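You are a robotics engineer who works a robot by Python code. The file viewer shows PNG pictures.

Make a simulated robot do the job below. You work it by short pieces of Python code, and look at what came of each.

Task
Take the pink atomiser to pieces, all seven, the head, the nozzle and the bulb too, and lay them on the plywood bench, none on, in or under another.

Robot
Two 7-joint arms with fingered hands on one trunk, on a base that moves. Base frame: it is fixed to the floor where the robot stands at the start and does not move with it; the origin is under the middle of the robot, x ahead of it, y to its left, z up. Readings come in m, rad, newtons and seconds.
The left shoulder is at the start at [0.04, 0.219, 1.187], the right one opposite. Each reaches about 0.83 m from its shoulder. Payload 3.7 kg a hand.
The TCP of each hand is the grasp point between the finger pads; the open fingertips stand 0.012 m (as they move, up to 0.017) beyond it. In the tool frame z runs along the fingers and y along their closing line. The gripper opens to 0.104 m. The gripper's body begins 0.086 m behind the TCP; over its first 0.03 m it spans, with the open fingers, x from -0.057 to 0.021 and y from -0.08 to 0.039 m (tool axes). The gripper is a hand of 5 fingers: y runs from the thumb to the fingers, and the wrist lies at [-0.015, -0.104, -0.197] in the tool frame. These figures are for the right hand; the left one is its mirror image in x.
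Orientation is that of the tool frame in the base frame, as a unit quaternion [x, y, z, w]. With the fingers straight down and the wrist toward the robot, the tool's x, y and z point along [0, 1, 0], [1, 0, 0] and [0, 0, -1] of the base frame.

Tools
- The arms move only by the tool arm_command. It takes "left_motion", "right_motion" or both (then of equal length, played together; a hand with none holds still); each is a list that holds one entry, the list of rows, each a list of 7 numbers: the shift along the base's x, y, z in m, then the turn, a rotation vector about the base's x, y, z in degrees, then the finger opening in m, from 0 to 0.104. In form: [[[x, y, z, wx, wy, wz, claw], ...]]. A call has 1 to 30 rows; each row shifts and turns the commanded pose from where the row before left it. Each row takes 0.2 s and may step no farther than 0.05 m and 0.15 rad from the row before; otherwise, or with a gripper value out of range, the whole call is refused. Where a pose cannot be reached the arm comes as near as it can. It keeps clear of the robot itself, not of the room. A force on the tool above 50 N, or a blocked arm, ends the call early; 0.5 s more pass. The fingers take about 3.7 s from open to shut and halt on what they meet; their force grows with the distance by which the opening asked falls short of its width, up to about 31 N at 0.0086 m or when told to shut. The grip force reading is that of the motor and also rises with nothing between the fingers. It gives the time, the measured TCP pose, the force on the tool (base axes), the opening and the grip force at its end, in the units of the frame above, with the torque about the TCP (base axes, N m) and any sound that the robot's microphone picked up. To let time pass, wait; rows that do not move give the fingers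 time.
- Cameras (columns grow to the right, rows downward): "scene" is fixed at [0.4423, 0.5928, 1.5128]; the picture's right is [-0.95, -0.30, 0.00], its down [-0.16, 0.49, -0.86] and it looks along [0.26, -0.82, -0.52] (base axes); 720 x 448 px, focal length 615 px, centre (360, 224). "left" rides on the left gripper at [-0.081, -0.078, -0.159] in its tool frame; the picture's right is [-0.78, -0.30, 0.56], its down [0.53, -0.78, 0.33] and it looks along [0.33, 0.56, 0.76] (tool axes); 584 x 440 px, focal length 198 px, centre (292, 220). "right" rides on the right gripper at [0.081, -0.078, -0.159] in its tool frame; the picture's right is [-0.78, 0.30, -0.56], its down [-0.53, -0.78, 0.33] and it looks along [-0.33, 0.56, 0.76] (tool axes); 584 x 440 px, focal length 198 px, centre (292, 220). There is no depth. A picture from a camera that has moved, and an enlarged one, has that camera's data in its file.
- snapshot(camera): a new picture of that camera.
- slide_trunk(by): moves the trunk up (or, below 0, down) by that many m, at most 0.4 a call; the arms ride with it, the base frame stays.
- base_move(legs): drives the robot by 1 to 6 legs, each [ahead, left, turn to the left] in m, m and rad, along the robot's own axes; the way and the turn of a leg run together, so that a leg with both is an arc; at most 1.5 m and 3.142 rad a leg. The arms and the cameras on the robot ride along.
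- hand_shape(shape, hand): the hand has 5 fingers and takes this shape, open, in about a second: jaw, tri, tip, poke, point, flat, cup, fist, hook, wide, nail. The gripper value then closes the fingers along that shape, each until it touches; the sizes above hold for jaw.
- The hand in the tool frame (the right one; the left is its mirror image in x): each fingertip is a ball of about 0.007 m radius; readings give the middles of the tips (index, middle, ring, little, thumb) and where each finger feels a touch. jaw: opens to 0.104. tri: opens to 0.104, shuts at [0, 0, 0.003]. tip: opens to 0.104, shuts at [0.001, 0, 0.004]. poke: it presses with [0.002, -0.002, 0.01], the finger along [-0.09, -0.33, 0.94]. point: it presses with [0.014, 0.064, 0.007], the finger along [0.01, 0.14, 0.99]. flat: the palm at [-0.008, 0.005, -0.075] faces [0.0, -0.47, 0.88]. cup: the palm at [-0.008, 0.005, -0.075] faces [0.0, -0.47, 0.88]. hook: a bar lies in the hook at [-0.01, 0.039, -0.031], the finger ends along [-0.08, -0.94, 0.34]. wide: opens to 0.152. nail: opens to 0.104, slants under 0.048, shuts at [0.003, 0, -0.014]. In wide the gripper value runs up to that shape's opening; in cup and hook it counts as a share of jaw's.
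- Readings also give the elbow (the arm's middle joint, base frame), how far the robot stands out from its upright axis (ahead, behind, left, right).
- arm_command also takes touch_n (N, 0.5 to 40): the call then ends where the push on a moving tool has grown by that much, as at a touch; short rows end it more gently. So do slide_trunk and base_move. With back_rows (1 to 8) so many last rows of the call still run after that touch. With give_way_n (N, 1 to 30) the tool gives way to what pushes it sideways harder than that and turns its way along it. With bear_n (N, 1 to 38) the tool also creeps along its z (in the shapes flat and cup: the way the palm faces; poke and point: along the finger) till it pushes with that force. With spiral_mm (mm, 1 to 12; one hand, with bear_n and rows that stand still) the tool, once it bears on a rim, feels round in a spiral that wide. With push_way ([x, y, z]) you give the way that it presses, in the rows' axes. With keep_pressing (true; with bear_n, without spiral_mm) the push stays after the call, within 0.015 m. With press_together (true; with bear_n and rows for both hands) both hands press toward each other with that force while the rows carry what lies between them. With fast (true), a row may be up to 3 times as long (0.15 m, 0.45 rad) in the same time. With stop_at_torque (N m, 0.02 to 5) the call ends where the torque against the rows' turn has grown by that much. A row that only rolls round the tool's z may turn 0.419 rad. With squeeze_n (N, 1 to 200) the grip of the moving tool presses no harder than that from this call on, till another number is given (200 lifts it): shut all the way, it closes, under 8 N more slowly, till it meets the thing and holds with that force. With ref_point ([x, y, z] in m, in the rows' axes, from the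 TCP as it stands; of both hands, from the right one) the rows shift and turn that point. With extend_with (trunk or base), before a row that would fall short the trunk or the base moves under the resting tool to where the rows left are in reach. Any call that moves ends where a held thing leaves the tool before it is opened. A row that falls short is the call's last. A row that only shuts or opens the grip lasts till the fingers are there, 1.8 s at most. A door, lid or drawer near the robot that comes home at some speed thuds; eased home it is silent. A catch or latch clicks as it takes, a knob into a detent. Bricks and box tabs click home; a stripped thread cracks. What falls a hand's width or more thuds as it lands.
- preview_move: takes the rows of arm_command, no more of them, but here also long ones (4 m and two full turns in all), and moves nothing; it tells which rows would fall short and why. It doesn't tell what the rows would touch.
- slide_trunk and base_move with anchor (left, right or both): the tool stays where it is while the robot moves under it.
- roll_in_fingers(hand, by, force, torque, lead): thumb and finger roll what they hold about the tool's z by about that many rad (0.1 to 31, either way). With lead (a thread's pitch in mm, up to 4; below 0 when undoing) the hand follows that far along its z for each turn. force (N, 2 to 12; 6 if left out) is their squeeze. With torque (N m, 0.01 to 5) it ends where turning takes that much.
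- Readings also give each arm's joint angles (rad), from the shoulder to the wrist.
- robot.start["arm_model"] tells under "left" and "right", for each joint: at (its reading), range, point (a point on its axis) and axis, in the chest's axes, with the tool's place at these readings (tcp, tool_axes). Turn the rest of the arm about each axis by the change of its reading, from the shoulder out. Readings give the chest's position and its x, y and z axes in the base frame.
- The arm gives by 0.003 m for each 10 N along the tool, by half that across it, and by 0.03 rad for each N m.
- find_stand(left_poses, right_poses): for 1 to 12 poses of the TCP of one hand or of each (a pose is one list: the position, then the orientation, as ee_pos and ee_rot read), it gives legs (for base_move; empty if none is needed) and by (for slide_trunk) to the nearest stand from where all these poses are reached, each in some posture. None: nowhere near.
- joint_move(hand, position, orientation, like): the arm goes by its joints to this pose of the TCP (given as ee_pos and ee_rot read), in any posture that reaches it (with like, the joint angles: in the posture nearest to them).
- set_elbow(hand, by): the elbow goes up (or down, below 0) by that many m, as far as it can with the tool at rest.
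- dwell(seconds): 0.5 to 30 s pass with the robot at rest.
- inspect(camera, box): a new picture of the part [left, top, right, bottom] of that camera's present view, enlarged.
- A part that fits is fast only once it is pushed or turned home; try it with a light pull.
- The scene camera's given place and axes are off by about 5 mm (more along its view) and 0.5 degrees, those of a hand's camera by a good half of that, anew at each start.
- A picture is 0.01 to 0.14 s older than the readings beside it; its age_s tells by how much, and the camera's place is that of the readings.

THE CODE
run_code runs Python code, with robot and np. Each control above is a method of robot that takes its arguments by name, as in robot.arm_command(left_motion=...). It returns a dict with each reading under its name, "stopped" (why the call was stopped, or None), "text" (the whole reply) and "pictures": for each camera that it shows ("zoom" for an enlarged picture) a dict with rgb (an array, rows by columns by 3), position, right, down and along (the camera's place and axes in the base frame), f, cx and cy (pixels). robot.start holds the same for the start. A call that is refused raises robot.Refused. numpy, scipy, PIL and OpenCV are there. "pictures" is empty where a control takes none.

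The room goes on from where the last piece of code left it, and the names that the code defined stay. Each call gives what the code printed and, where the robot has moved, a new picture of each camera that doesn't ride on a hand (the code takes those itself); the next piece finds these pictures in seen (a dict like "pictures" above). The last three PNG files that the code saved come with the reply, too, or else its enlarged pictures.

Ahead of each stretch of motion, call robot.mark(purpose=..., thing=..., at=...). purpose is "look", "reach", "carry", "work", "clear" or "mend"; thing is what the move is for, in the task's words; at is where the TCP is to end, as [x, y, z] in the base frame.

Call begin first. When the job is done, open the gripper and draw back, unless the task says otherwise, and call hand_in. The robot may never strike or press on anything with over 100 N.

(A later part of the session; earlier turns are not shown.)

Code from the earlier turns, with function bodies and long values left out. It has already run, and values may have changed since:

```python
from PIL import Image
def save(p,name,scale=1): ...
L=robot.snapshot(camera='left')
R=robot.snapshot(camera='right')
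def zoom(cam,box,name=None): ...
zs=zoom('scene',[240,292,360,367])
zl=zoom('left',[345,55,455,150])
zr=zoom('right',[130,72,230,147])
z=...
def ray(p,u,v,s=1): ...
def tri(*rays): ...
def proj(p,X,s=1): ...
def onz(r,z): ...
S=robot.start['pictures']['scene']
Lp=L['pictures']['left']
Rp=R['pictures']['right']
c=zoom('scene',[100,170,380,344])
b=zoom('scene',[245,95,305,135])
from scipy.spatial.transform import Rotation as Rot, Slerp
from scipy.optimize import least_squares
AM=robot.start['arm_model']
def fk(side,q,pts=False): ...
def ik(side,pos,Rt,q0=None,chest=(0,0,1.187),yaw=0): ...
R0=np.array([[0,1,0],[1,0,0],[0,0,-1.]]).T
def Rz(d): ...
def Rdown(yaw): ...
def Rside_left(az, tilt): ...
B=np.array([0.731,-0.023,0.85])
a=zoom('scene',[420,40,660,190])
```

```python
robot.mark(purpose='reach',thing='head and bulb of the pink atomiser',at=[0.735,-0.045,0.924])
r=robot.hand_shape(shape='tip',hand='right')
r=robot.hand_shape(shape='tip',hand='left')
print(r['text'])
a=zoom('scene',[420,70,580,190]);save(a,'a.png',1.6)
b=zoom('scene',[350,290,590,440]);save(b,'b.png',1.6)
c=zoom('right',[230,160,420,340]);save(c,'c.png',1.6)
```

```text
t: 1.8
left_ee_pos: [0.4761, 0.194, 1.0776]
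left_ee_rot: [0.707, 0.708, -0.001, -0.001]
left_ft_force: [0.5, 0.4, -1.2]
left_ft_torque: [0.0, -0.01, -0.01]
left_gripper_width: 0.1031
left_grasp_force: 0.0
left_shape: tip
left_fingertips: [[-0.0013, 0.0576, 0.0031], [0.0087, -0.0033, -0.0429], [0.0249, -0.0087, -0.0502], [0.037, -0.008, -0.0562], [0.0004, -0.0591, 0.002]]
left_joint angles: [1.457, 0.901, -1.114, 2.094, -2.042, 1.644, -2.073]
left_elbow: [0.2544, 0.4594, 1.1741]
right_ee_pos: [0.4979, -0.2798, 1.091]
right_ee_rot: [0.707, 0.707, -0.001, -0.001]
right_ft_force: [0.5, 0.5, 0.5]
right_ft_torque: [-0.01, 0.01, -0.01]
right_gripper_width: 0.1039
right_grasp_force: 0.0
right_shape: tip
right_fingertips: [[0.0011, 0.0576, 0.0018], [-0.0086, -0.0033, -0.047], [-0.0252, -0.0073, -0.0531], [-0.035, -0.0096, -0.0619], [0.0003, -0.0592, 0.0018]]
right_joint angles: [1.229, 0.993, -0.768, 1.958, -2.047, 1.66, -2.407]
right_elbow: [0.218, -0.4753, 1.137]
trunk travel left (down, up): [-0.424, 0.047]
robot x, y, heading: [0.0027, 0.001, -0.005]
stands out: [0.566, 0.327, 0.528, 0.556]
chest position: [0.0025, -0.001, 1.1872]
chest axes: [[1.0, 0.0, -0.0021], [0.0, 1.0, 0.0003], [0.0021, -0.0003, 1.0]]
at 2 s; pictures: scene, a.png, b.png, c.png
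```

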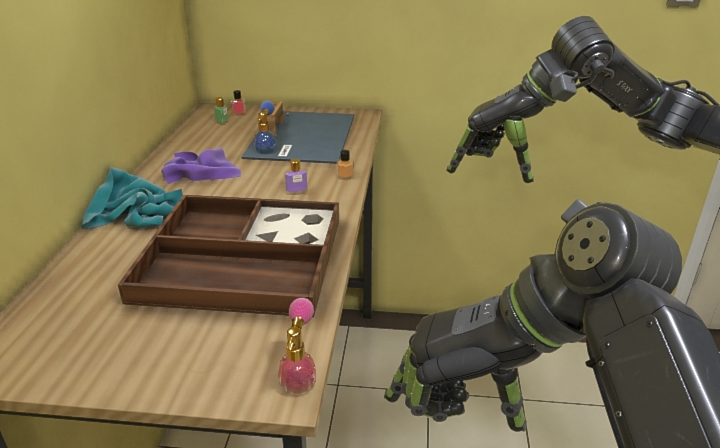

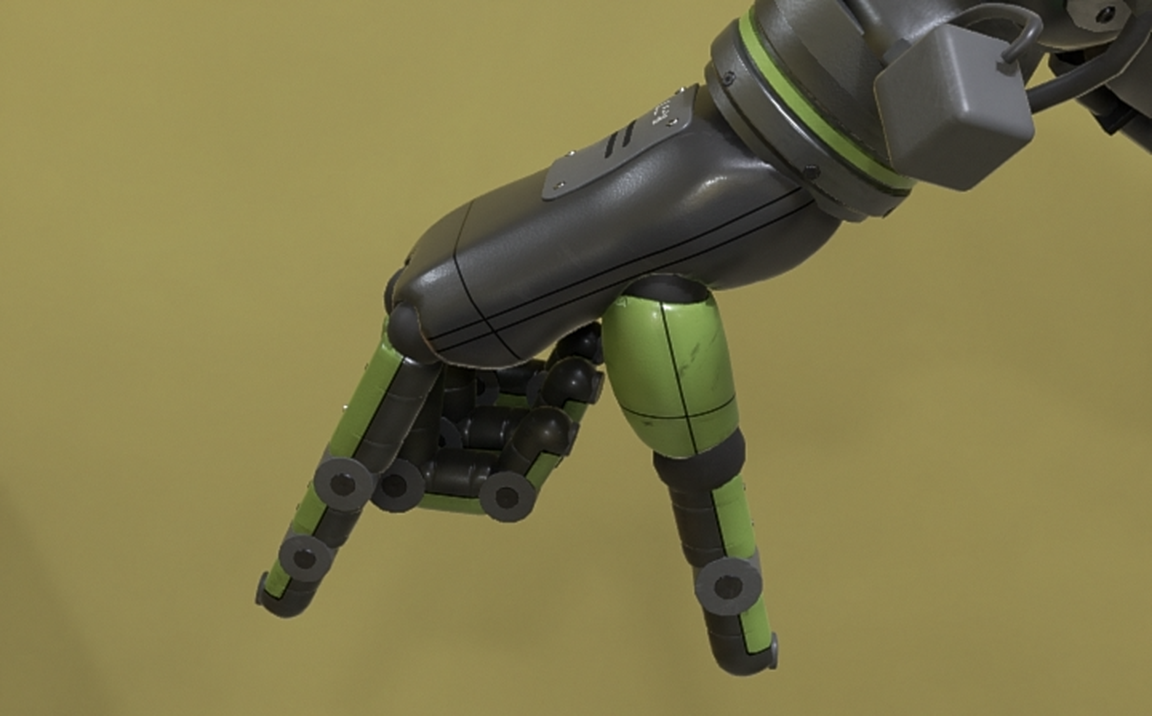

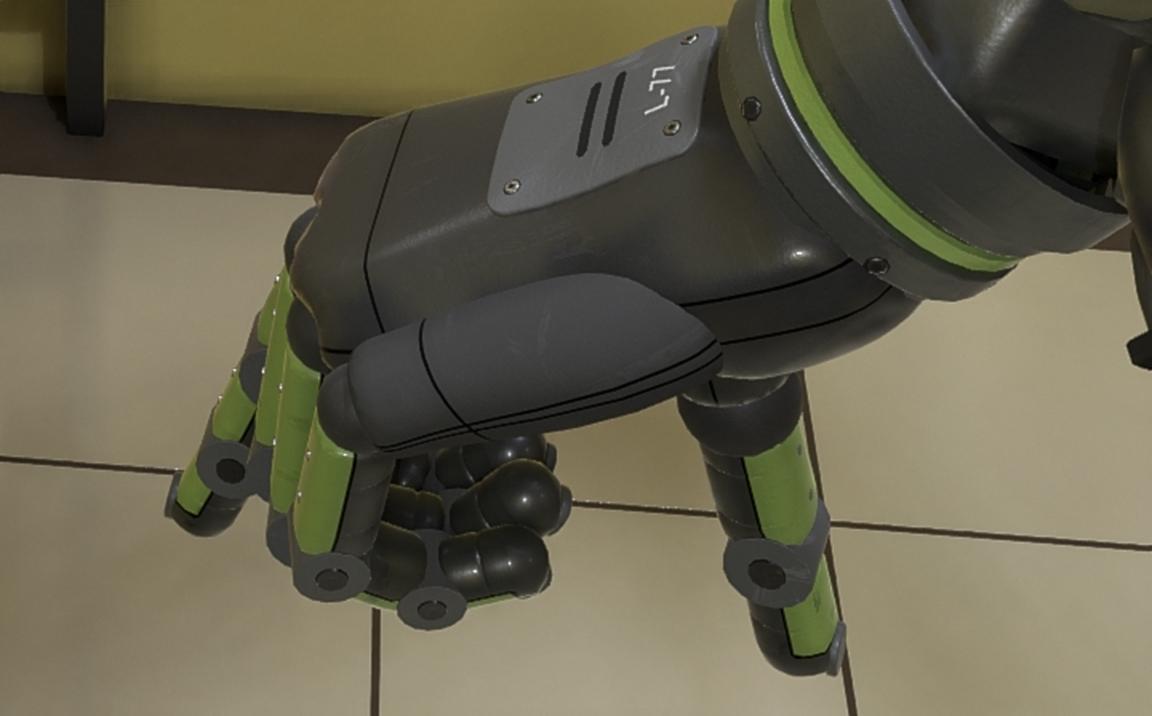

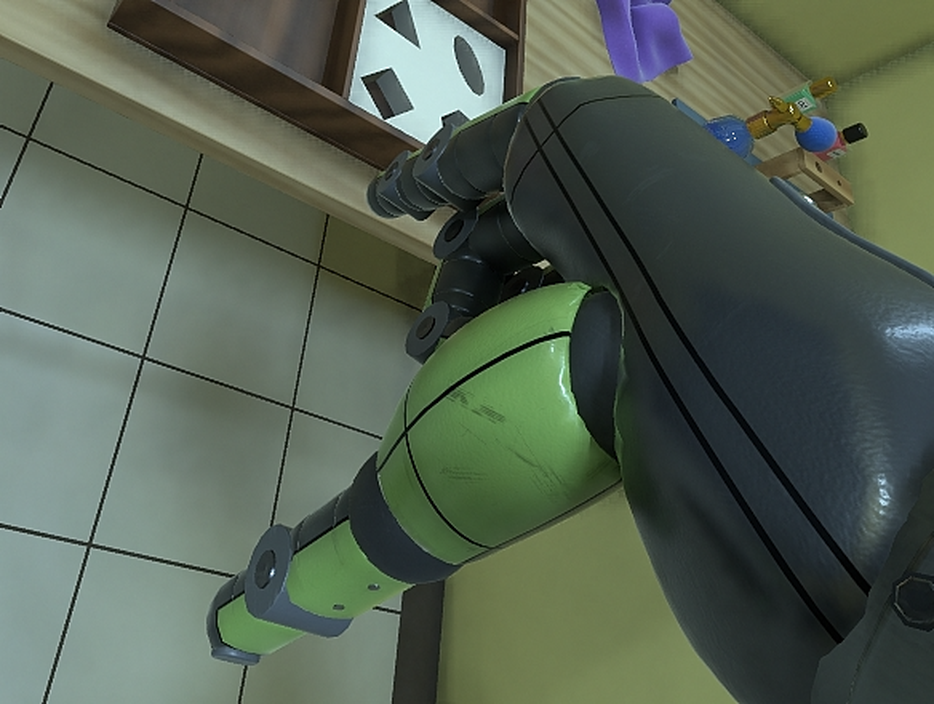

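```python
C0=np.array([0.678,0.0445,0.82]); TH=10.5
U=np.array([np.cos(np.radians(TH)),np.sin(np.radians(TH)),0]); V=np.array([U[1],-U[0],0]); Z=np.array([0,0,1.])
def T(u,v,h=0): return C0+u*U+v*V+h*Z
def quat(R): return Rot.from_matrix(R).as_quat().tolist()
LP=[(T(.04,.058,.1),Rside_left(-79.5,0)),(T(.04,.076,.042),Rside_left(-80,25)),(T(.2,.06,.012),Rdown(10)),(T(.2,.06,.012),Rdown(-20)),(T(.12,.1,.08),Rside_left(-70,0))]
RP=[(T(.04,.098,.104),Rdown(10.5)),(T(.04,.076,.078),Rdown(45)),(T(.22,.14,.02),Rdown(10)),(T(.22,.14,.02),Rdown(40)),(T(.06,.16,.02),Rdown(40))]
for st in [(0.25,-0.09,10),(0.29,-0.09,10),(0.29,-0.06,10)]:
    print(st)
    for side,PP in (('left',LP),('right',RP)):
        for p,R_ in PP:
            q,e,P=ik(side,p,R_,chest=(st[0],st[1],1.187),yaw=np.radians(st[2]))
            print('  ',side,q.round(2),round(e,3),P[3].round(2))
```

```text
(0.25, -0.09, 10)
   left [ 0.7   0.72 -1.32  1.65 -2.14 -0.28 -1.67] 0.001 [0.38 0.35 1.  ]
   left [ 0.46  0.56 -0.9   1.71 -2.29  0.36 -2.  ] 0.0 [0.35 0.31 0.94]
   left [ 1.2   0.06 -1.43  0.91 -2.48  1.04 -2.11] 0.0 [0.54 0.18 1.08]
   left [ 1.18  0.13 -1.33  0.87 -2.14  0.83 -2.88] 0.0 [0.53 0.21 1.07]
   left [ 0.64  0.42 -1.11  1.35 -2.08 -0.2  -1.86] 0.0 [0.41 0.28 0.95]
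   right [ 1.03  0.4  -1.16  1.91 -2.63  1.67 -1.95] 0.0 [ 0.6  -0.36  1.04]
   right [ 0.98  0.48 -1.14  1.83 -2.4   1.27 -2.56] 0.0 [ 0.59 -0.38  1.03]
   right [ 1.1   0.2  -1.14  0.96 -2.57  1.06 -2.35] 0.0 [ 0.61 -0.29  1.05]
   right [ 1.41  0.28 -1.84  0.89 -1.62  0.58 -2.95] 0.018 [ 0.64 -0.31  1.13]
   right [ 0.85  0.65 -1.1   1.77 -2.41  1.08 -2.65] 0.0 [ 0.56 -0.44  1.02]
(0.29, -0.09, 10)
   left [ 0.56  0.78 -1.22  1.79 -2.09 -0.25 -1.81] 0.0 [0.38 0.36 0.99]
   left [ 0.32  0.59 -0.83  1.85 -2.41  0.39 -1.95] 0.0 [0.36 0.31 0.93]
   left [ 1.16  0.18 -1.44  1.18 -2.55  1.15 -1.99] 0.0 [0.57 0.22 1.07]
   left [ 1.15  0.27 -1.38  1.16 -2.24  0.88 -2.67] 0.0 [0.56 0.25 1.06]
   left [ 0.46  0.45 -0.96  1.52 -2.05 -0.11 -2.02] 0.0 [0.41 0.28 0.93]
   right [ 1.    0.4  -1.19  2.03 -2.65  1.77 -1.87] 0.0 [ 0.64 -0.36  1.03]
   right [ 0.95  0.49 -1.16  1.97 -2.46  1.33 -2.46] 0.0 [ 0.62 -0.39  1.03]
   right [ 1.03  0.28 -1.15  1.21 -2.63  1.18 -2.24] 0.0 [ 0.64 -0.32  1.04]
   right [ 1.04  0.34 -1.1   1.15 -2.25  0.96 -2.95] 0.0 [ 0.64 -0.34  1.04]
   right [ 0.8   0.69 -1.11  1.92 -2.48  1.13 -2.54] 0.0 [ 0.58 -0.45  1.02]
(0.29, -0.06, 10)
   left [ 0.46  0.68 -1.11  1.79 -2.05 -0.15 -1.94] 0.0 [0.38 0.37 0.96]
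   left [ 0.3   0.5  -0.82  1.85 -2.52  0.45 -1.91] 0.0 [0.36 0.32 0.92]
   left [ 1.17  0.1  -1.46  1.13 -2.55  1.17 -1.96] 0.0 [0.58 0.23 1.07]
   left [ 1.16  0.2  -1.4   1.14 -2.28  0.89 -2.62] 0.0 [0.57 0.26 1.06]
   left [ 0.4   0.33 -0.86  1.51 -2.08 -0.04 -2.12] 0.0 [0.4  0.27 0.91]
   right [ 0.97  0.49 -1.15  2.11 -2.64  1.75 -1.89] 0.0 [ 0.63 -0.36  1.03]
   right [ 0.92  0.59 -1.13  2.03 -2.43  1.31 -2.49] 0.0 [ 0.61 -0.39  1.03]
   right [ 1.01  0.36 -1.12  1.28 -2.61  1.18 -2.26] 0.0 [ 0.64 -0.32  1.03]
   right [ 1.06  0.44 -1.16  1.2  -2.17  0.92 -2.95] 0.0 [ 0.64 -0.34  1.05]
   right [ 0.77  0.78 -1.09  1.96 -2.44  1.09 -2.58] 0.0 [ 0.57 -0.45  1.02]
at 2 s; pictures: none, as the robot has not moved
```

```python
robot.mark(purpose='reach',thing='pink atomiser',at=[0.712,0.198,1.078])
# arc: way expressed in the robot's axes, turning as it goes
th=0.183; d=np.array([0.28,-0.08]); M=np.array([[np.sin(th),-(1-np.cos(th))],[1-np.cos(th),np.sin(th)]])/th
leg=np.linalg.solve(M,d); print(leg)
st=robot.base_move(legs=[[float(leg[0]),float(leg[1]),th]])
print(st['text'])
def zoom_at(cam,X,half,name=None,s=2):
    p=robot.snapshot(camera=cam)['pictures'][cam]
    c=proj(p,X); dist=(np.array(X)-p['position'])@p['along']
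    h=half*p['f']/dist; H,W=p['rgb'].shape[:2]; h=min(max(h,H/12),H/2); w=h*W/H
    c[0]=np.clip(c[0],w,W-w); c[1]=np.clip(c[1],h,H-h)
    z=zoom(cam,[round(c[0]-w),round(c[1]-h),round(c[0]+w),round(c[1]+h)])
    if name: save(z,name,s)
    return z
zl2=zoom_at('left',[0.733,-0.035,0.89],0.095,'a.png')
zr2=zoom_at('right',[0.733,-0.035,0.89],0.095,'b.png')
```

```text
[ 0.2719 -0.1054]
t: 4.5
left_ee_pos: [0.7059, 0.1967, 1.0755]
left_ee_rot: [0.636, 0.771, -0.002, -0.001]
left_ft_force: [-0.2, -0.6, 0.5]
left_ft_torque: [0.01, -0.07, 0.0]
left_gripper_width: 0.1039
left_grasp_force: 0.1
left_shape: tip
left_fingertips: [[-0.0006, 0.058, 0.002], [0.0088, -0.0029, -0.0469], [0.025, -0.0065, -0.0551], [0.036, -0.0094, -0.062], [0.0005, -0.0599, 0.0017]]
left_joint angles: [1.457, 0.901, -1.114, 2.094, -2.04, 1.644, -2.073]
left_elbow: [0.434, 0.4129, 1.1742]
right_ee_pos: [0.8193, -0.2597, 1.0903]
right_ee_rot: [0.636, 0.772, 0.0, 0.0]
right_ft_force: [-0.2, -0.4, 0.6]
right_ft_torque: [0.01, 0.0, 0.02]
right_gripper_width: 0.1039
right_grasp_force: 0.1
right_shape: tip
right_fingertips: [[0.0011, 0.0576, 0.0018], [-0.0086, -0.0033, -0.047], [-0.0252, -0.0073, -0.0531], [-0.035, -0.0096, -0.0619], [0.0003, -0.0592, 0.0018]]
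right_joint angles: [1.229, 0.993, -0.768, 1.96, -2.047, 1.66, -2.405]
right_elbow: [0.583, -0.5104, 1.1372]
trunk travel left (down, up): [-0.424, 0.047]
robot x, y, heading: [0.2752, -0.0839, 0.193]
stands out: [0.566, 0.326, 0.528, 0.556]
chest position: [0.2799, -0.0818, 1.1861]
chest axes: [[0.9816, 0.1908, -0.0026], [-0.1908, 0.9816, 0.0003], [0.0026, 0.0002, 1.0]]
at 5 s; pictures: scene, a.png, b.png
```

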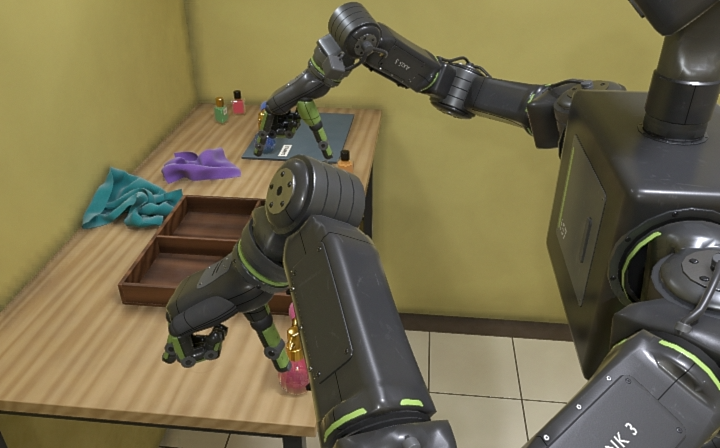

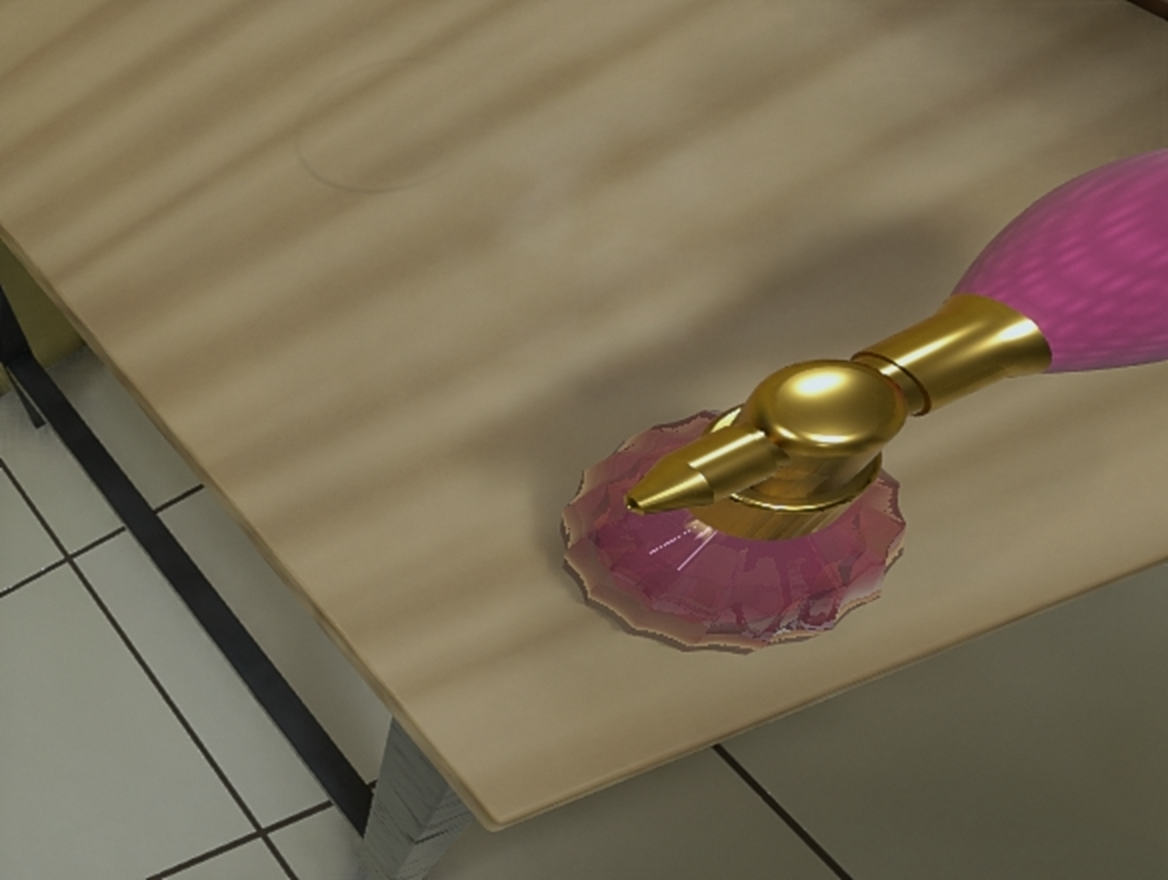

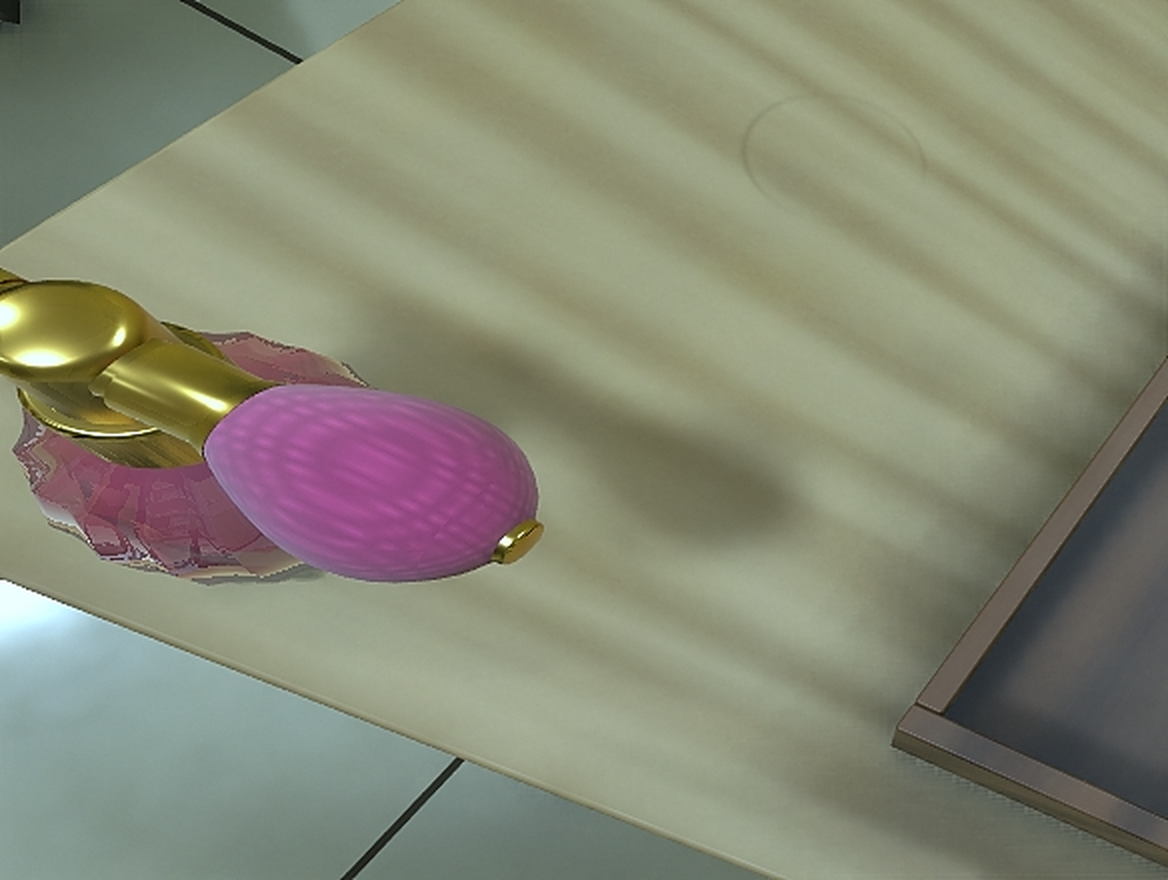

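```python
print('nozzle tip',tri(ray(zl,333,562,2),ray(zr,216,153,2),ray(zl2,633,504,2)))
print('cone base',tri(ray(zl,370,524,2),ray(zr,288,194,2),ray(zl2,692,479,2)))
print('head top',tri(ray(zl,450,400,2),ray(zr,457,245,2),ray(zl2,832,398,2),ray(zr2,57,321,2)))
print('bulb neck',tri(ray(zl,579,319,2),ray(zr,646,408,2),ray(zl2,1001,333,2),ray(zr2,243,420,2)))
print('ferrule start',tri(ray(zl,508,389,2),ray(zr,531,338,2),ray(zl2,890,384,2),ray(zr2,131,371,2)))
print('bulb end',tri(ray(zl,783,117,2),ray(zr,942,584,2),ray(zr2,523,542,2)))
print('corner',tri(ray(Lp,764,340,2),ray(Rp,229,246,2),ray(zl2,495,826,2)))
print('tray',tri(ray(zl,1096,212,2),ray(Rp,467,333,2),ray(zr2,892,744,2)))
import cv2
def circ(c,ax,r,n=48):
    ax=np.array(ax,float);ax/=np.linalg.norm(ax); a=np.cross(ax,[0.3,0.5,0.8]);a/=np.linalg.norm(a);b=np.cross(ax,a)
    t=np.linspace(0,2*np.pi,n); return np.array(c)+r*(np.outer(np.cos(t),a)+np.outer(np.sin(t),b))
def overlay(p,curves,name,s=2):
    im=np.array(Image.fromarray(p['rgb']).resize((int(p['rgb'].shape[1]*s),int(p['rgb'].shape[0]*s)),Image.LANCZOS))
    for c in curves:
        pts=np.array([proj(p,x,s) for x in c])
        cv2.polylines(im,[np.round(pts*8).astype(np.int32)],False,(0,255,255),1,cv2.LINE_AA,3)
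    Image.fromarray(im).save(name)
A=np.array([0.7305,-0.0235,0]); za=0.9205
def model(A,za):
    H=A+za*Z
    return [circ(H-0.033*V,V,0.0015),circ(H-0.0235*V,V,0.0055),circ(H-0.0115*V,V,0.0055),circ(H+0.012*V,V,0.0065),circ(H+0.029*V,V,0.008),circ(H+0.056*V,V,0.017),
      circ(H+0.006*Z,Z,0.01),circ(H-0.019*Z,Z,0.013),circ(H-0.037*Z,Z,0.013),circ(H-0.07*Z,Z,0.029),circ(H-0.1*Z,Z,0.018)]
overlay(zr,model(A,za),'a.png');overlay(zl,model(A,za),'b.png');overlay(zl2,model(A,za),'c.png')
```

```text
nozzle tip (array([0.7261, 0.0102, 0.919 ]), [1.7, 0.7, 1.5])
cone base (array([0.7274, 0.0003, 0.9199]), [1.3, 0.7, 1.1])
head top (array([ 0.7329, -0.022 ,  0.9286]), [2.1, 0.2, 1.1, 1.5])
bulb neck (array([ 0.7368, -0.0506,  0.921 ]), [2.3, 0.9, 1.0, 2.2])
ferrule start (array([ 0.7335, -0.0332,  0.9212]), [2.4, 1.0, 1.1, 2.2])
bulb end (array([ 0.7463, -0.099 ,  0.9211]), [2.1, 0.0, 2.1])
corner (array([0.6789, 0.0456, 0.8176]), [5.1, 4.2, 3.2])
tray (array([ 0.7644, -0.1778,  0.8234]), [2.2, 1.3, 2.0])
at 5 s; pictures: a.png, b.png, c.png
```

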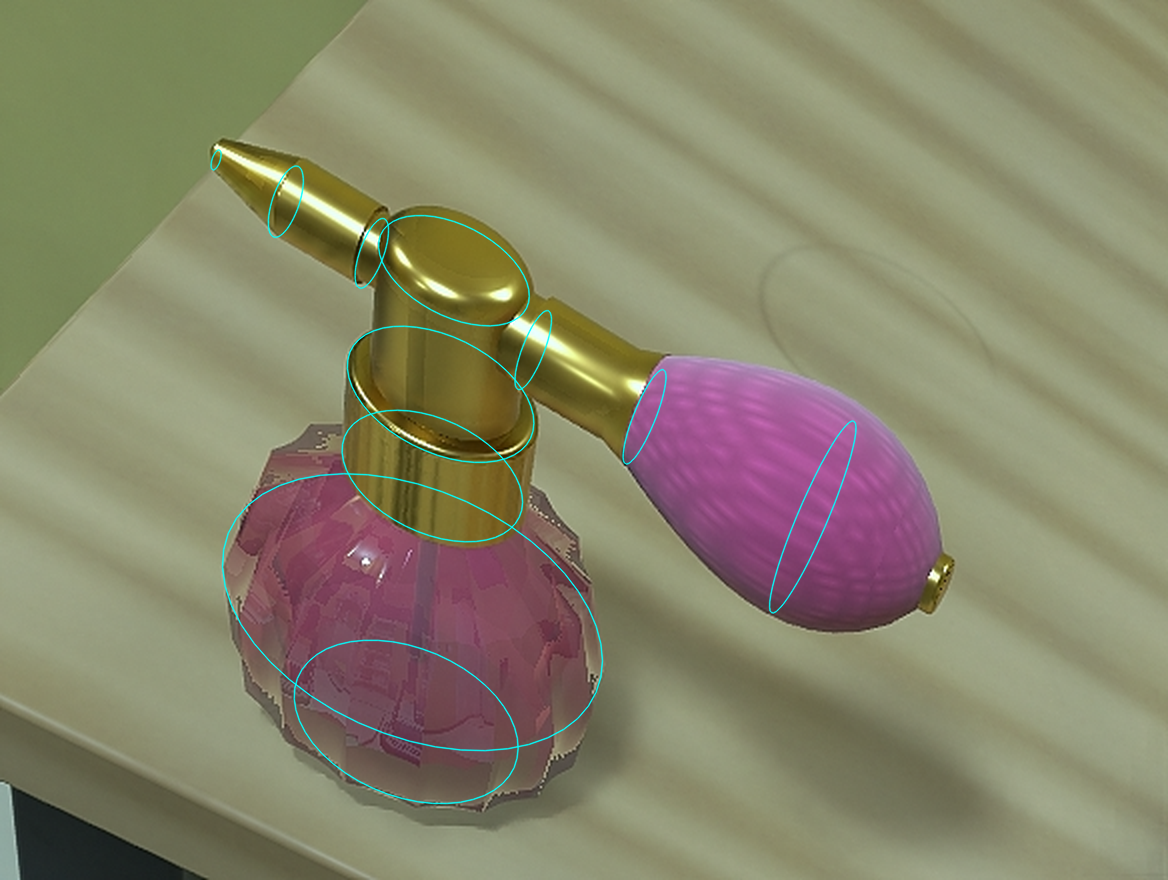

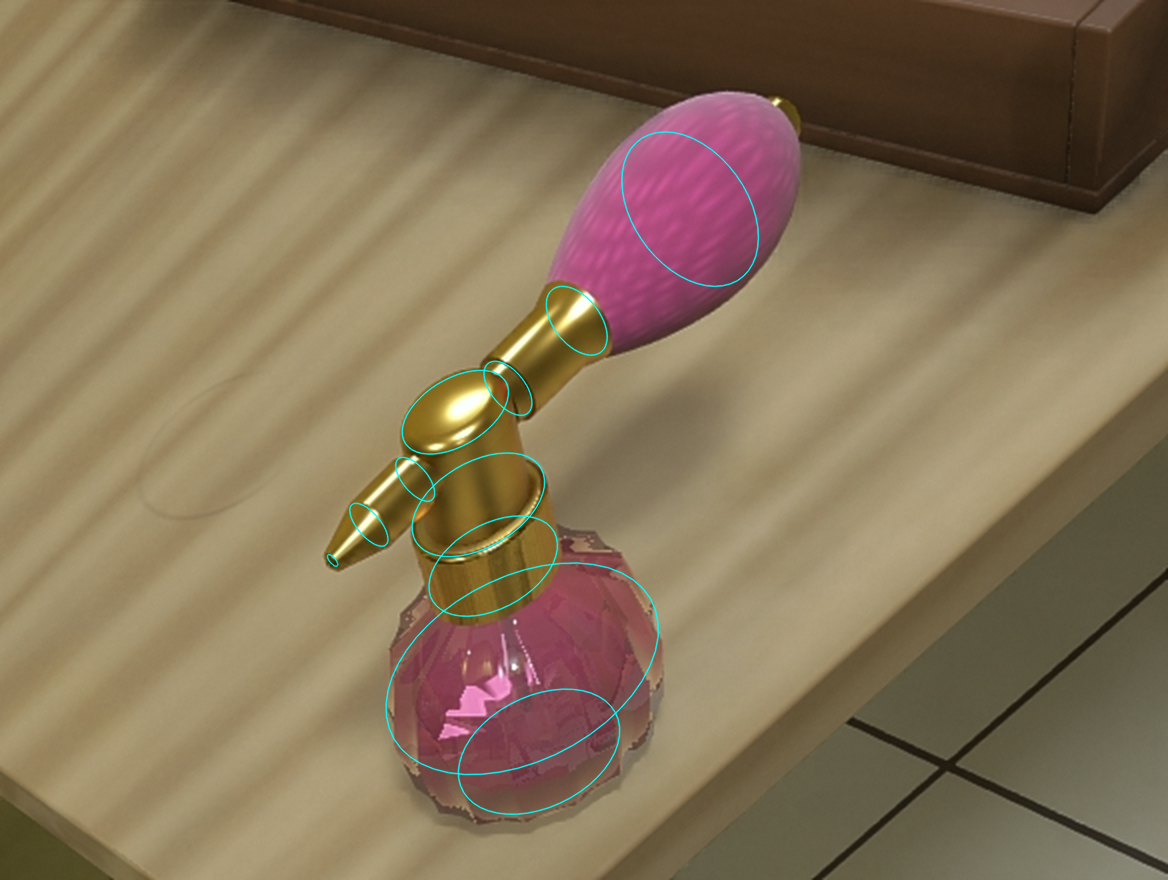

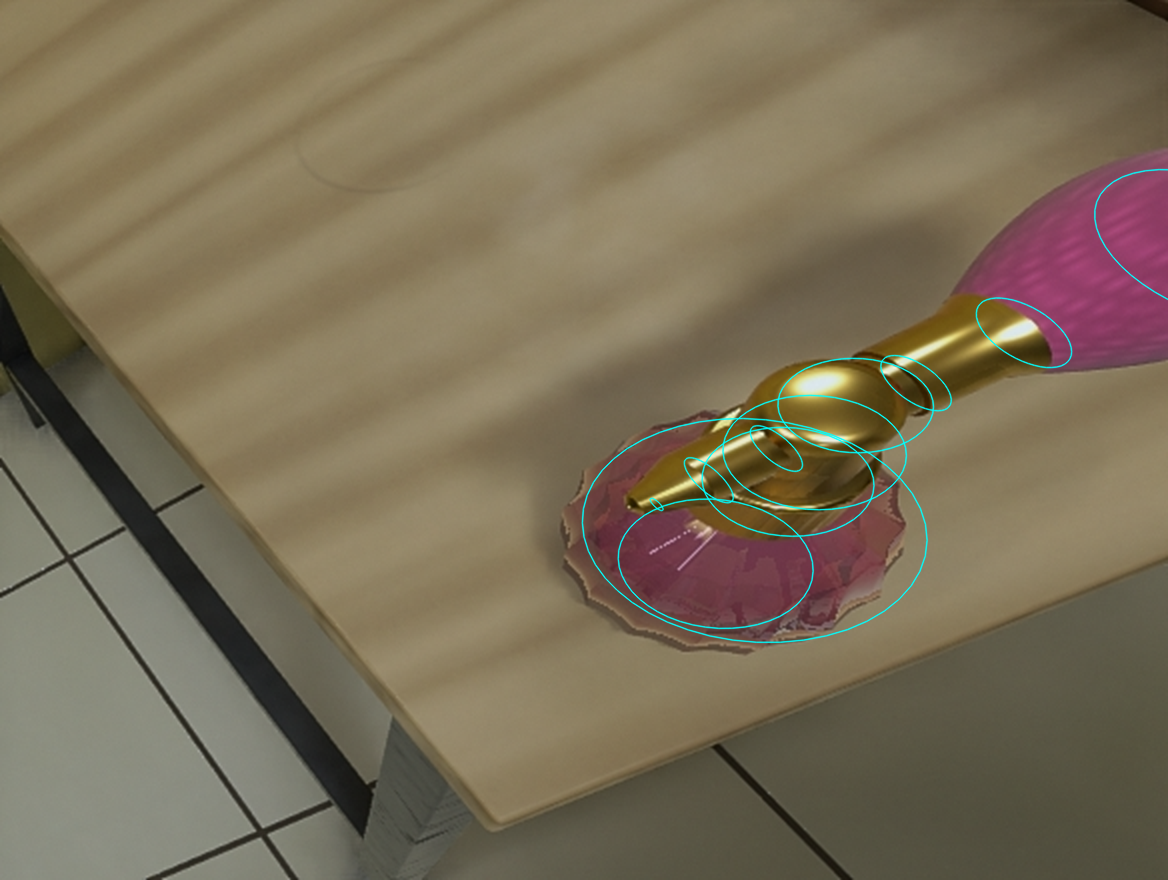

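```python
def pose(side,s=None):
    s=s or st; return np.array(s[side+'_ee_pos']),Rot.from_quat(s[side+'_ee_rot']).as_matrix()
claw={'left':0.104,'right':0.104}
def bez(P,t):
    P=[np.array(p,float) for p in P]
    while len(P)>1: P=[a*(1-t)+b*t for a,b in zip(P[:-1],P[1:])]
    return P[0]
def ease(t): return 0.35*t+0.65*(3*t*t-2*t**3)
def rows_to(side,p1=None,R1=None,c1=None,via=(),n=10,rot=(0,1),cl=(0,1)):
    p0,Ra=pose(side); p1=p0 if p1 is None else p1; R1=Ra if R1 is None else R1; c0=claw[side]; c1=c0 if c1 is None else c1
    rv=Rot.from_matrix(R1@Ra.T).as_rotvec(degrees=True); P=[p0,*via,p1]; out=[]
    w=lambda t,ab: float(np.clip((t-ab[0])/(ab[1]-ab[0]),0,1))
    for i in range(n):
        a,b=i/n,(i+1)/n
        out.append([*map(float,bez(P,ease(b))-bez(P,ease(a))),*map(float,rv*(ease(w(b,rot))-ease(w(a,rot)))),float(c0+(c1-c0)*w(b,cl))])
    return out
def steps(side,d,n,c=None,rv=(0,0,0)):
    c=claw[side] if c is None else c
    return [[*map(float,np.array(d)/n),*map(float,np.array(rv)/n),float(c)] for _ in range(n)]
def show(s=None,sides=('left','right')):
    s=s or st
    print('t',s['t'],'stopped:',s['stopped'])
    for h in sides:
        print(' ',h,s[h+'_ee_pos'],s[h+'_ee_rot'],'F',s[h+'_ft_force'],'T',s[h+'_ft_torque'],'w',s[h+'_gripper_width'],'g',s[h+'_grasp_force'],'tips',s[h+'_fingertips'][0],s[h+'_fingertips'][4],'q',s[h+'_joint angles'])
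    for k in s:
        if k not in robot.start: print('  *',k,s[k])
    for l in s['text'].split('\n'):
        if l.split(':')[0] not in s: print('  >',l)
def go(l=None,r=None,**kw):
    global st
    a={}
    if l: a['left_motion']=[l]
    if r: a['right_motion']=[r]
    st=robot.arm_command(**a,**kw)
    if l: claw['left']=l[-1][6]
    if r: claw['right']=r[-1][6]
    show(); return st
def prev(l=None,r=None):
    a={}
    if l: a['left_motion']=[l]
    if r: a['right_motion']=[r]
    p=robot.preview_move(**a); print(p['text']); return p
def mark(p,t,at): robot.mark(purpose=p,thing=t,at=[round(float(x),4) for x in at])
H=np.array([0.732,-0.0222,0.9205])
RL=Rside_left(TH-90,0); RR=Rdown(TH)
pl=H-0.052*V; pr=H+0.022*V+0.04*Z
l=rows_to('left',pl,RL,0.032,via=[pl-0.07*V+0.01*Z],n=16)
r=rows_to('right',pr,RR,0.036,via=[pr+0.09*Z+0.03*V],n=16)
p=prev(l,r); print({k:v for k,v in p.items() if k!='text'})
```

```text
every row is in reach
left fingertips at the last pose, as now bent (base frame): [[0.778, 0.039, 0.924], [0.709, 0.076, 0.914], [0.704, 0.083, 0.898], [0.701, 0.09, 0.887], [0.662, 0.017, 0.923]]
right fingertips at the last pose, as now bent (base frame): [[0.791, -0.034, 0.96], [0.733, -0.055, 1.009], [0.732, -0.071, 1.016], [0.732, -0.083, 1.024], [0.675, -0.056, 0.96]]
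{'stopped': None, 'every row is in reach': '', 'left fingertips at the last pose, as now bent (base frame)': [[0.778, 0.039, 0.924], [0.709, 0.076, 0.914], [0.704, 0.083, 0.898], [0.701, 0.09, 0.887], [0.662, 0.017, 0.923]], 'right fingertips at the last pose, as now bent (base frame)': [[0.791, -0.034, 0.96], [0.733, -0.055, 1.009], [0.732, -0.071, 1.016], [0.732, -0.083, 1.024], [0.675, -0.056, 0.96]], 'pictures': {}}
at 5 s; pictures: scene
```

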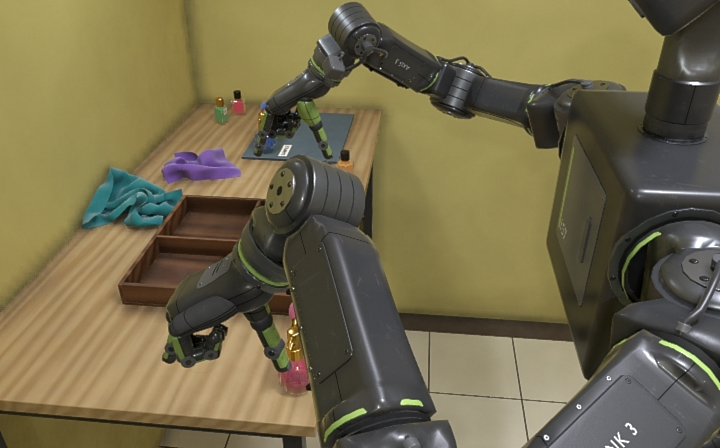

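```python
mark('reach','nozzle and bulb',pr)
go(l,r)
zl3=zoom_at('left',H-0.015*V,0.05,'a.png')
zr3=zoom_at('right',H+0.02*V+0.015*Z,0.05,'b.png')
zs3=zoom_at('scene',H,0.06,'c.png',1.6)
st3=st
```

```text
t 8.9 stopped: None
  left [0.7206, 0.0309, 0.9213] [0.452, 0.545, -0.452, 0.543] F [-0.4, -0.5, 0.1] T [0.03, 0.01, -0.01] w 0.0336 g 0.0 tips [-0.0006, 0.0233, 0.0038] [-0.0003, -0.0234, 0.0023] q [0.66, 0.834, -1.321, 1.766, -2.149, -0.307, -1.674]
  right [0.7339, -0.047, 0.9609] [0.64, 0.769, -0.002, 0.0] F [-0.4, -0.2, -0.1] T [-0.03, 0.01, 0.03] w 0.035 g 0.1 tips [0.0001, 0.0257, 0.0039] [0.0005, -0.0262, 0.0034] q [1.246, 0.489, -1.309, 2.066, -2.431, 1.724, -1.744]
  * left joints allow a turn about the tool's z of [2.269, -6.283]
  * right joints allow a turn about the tool's z of [5.061, -1.047]
at 9 s; pictures: scene, a.png, b.png, c.png
```

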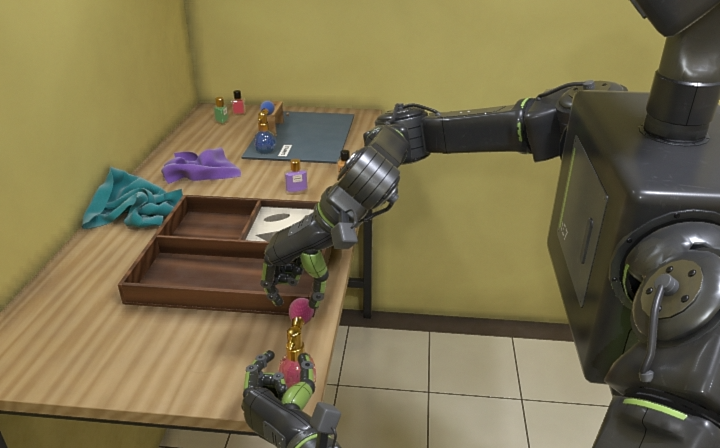

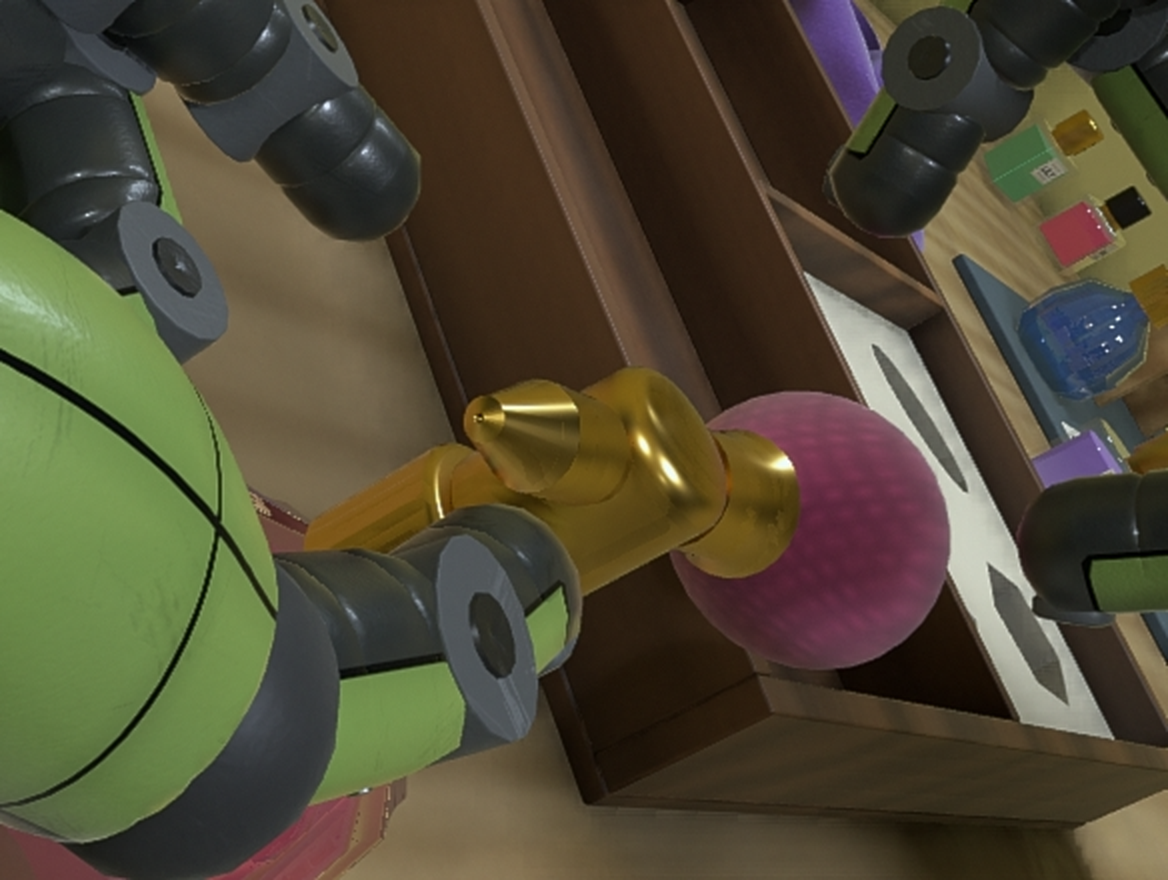

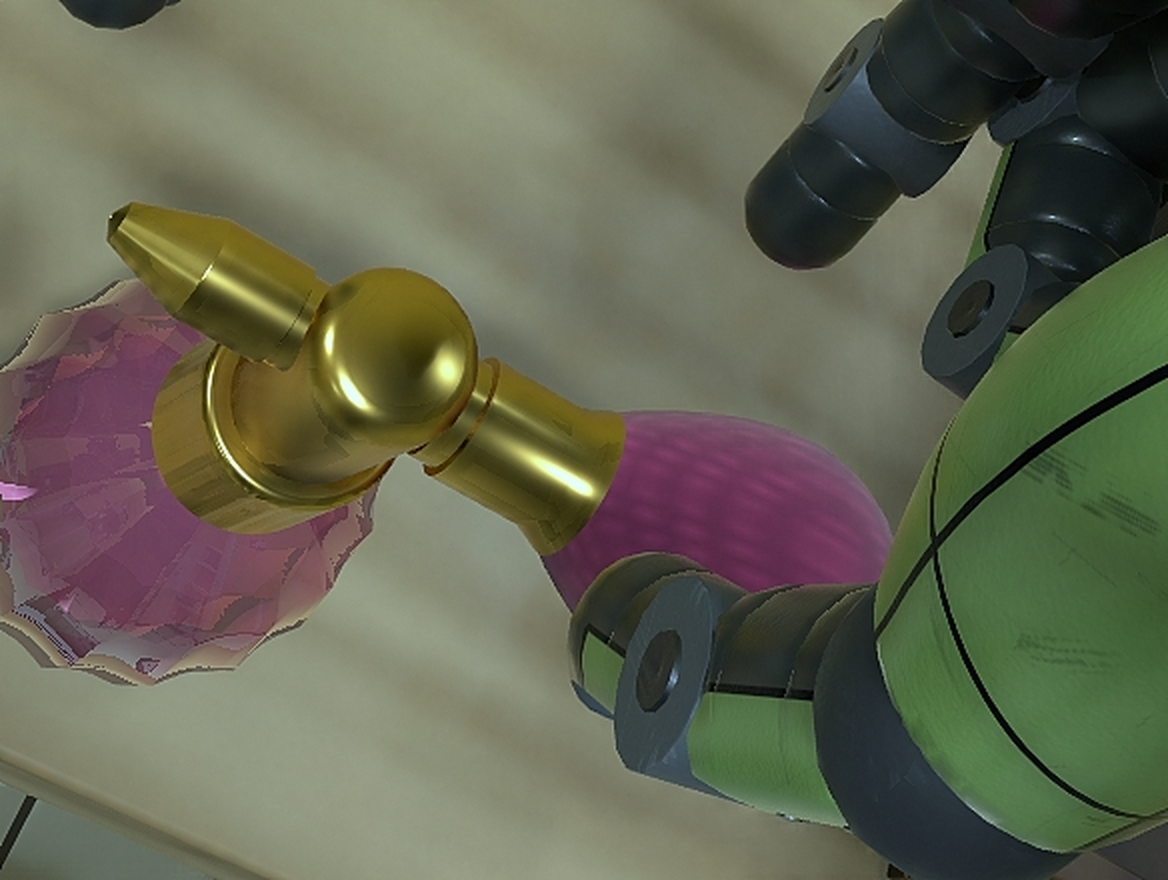

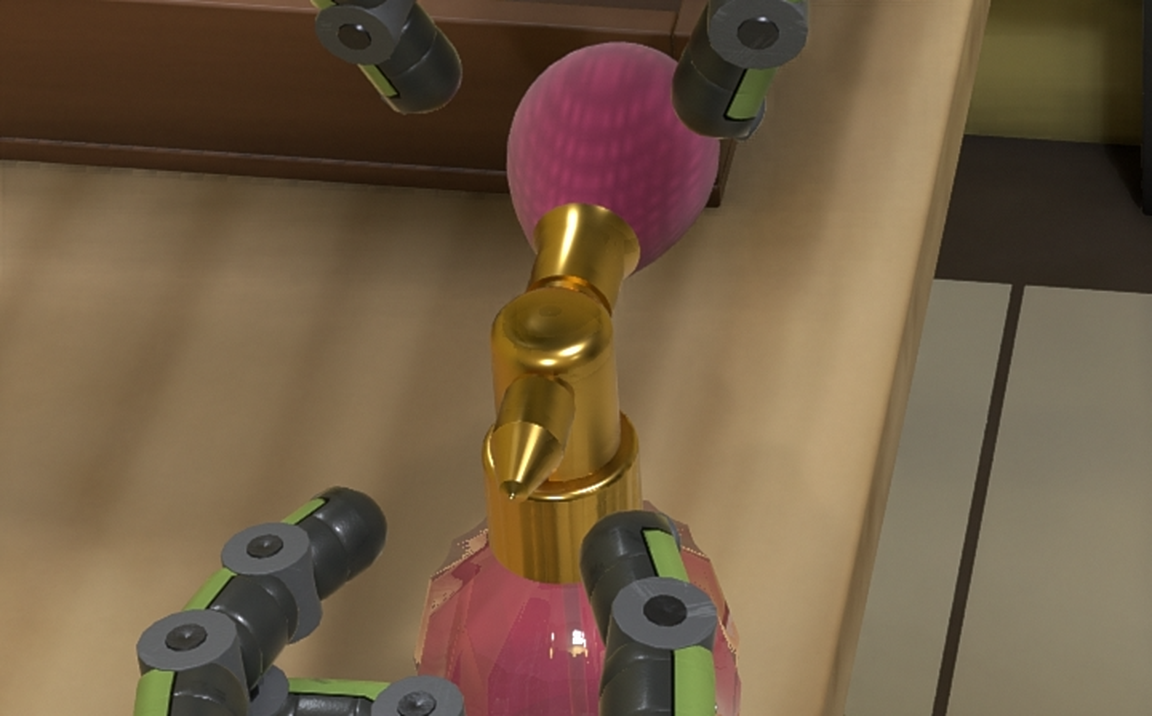

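```python
def tips(side,s=None):
    s=s or st; p,R_=pose(side,s); return [p+R_@np.array(t) for t in s[side+'_fingertips']]
def ball(p,c,r=0.007):
    d=c-p['position']; D=np.linalg.norm(d); return circ(c-d*(r/D)**2,d,r*np.sqrt(1-(r/D)**2))
def tipcurves(p,s=None):
    out=[]
    for h in ('left','right'):
        t=tips(h,s)
        for c in (t[0],t[4]):
            if (c-p['position'])@p['along']>0.02: out.append(ball(p,c))
    return out
for p,n,s in ((zl3,'a.png',2),(zr3,'b.png',2),(zs3,'c.png',1.6)):
    overlay(p,tipcurves(p)+model(H*[1,1,0],H[2]),n,s)
    print([proj(p,tips(h)[i],s).round(0) for h in ('left','right') for i in (0,4)])
```

```text
[array([364., 197.]), array([500., 611.]), array([898., 207.]), array([1102.,  578.])]
[array([88., -1.]), array([-160.,  348.]), array([781., 244.]), array([626., 684.])]
[array([376., 553.]), array([661., 586.]), array([462.,  88.]), array([764., 110.])]
at 9 s; pictures: a.png, b.png, c.png
```

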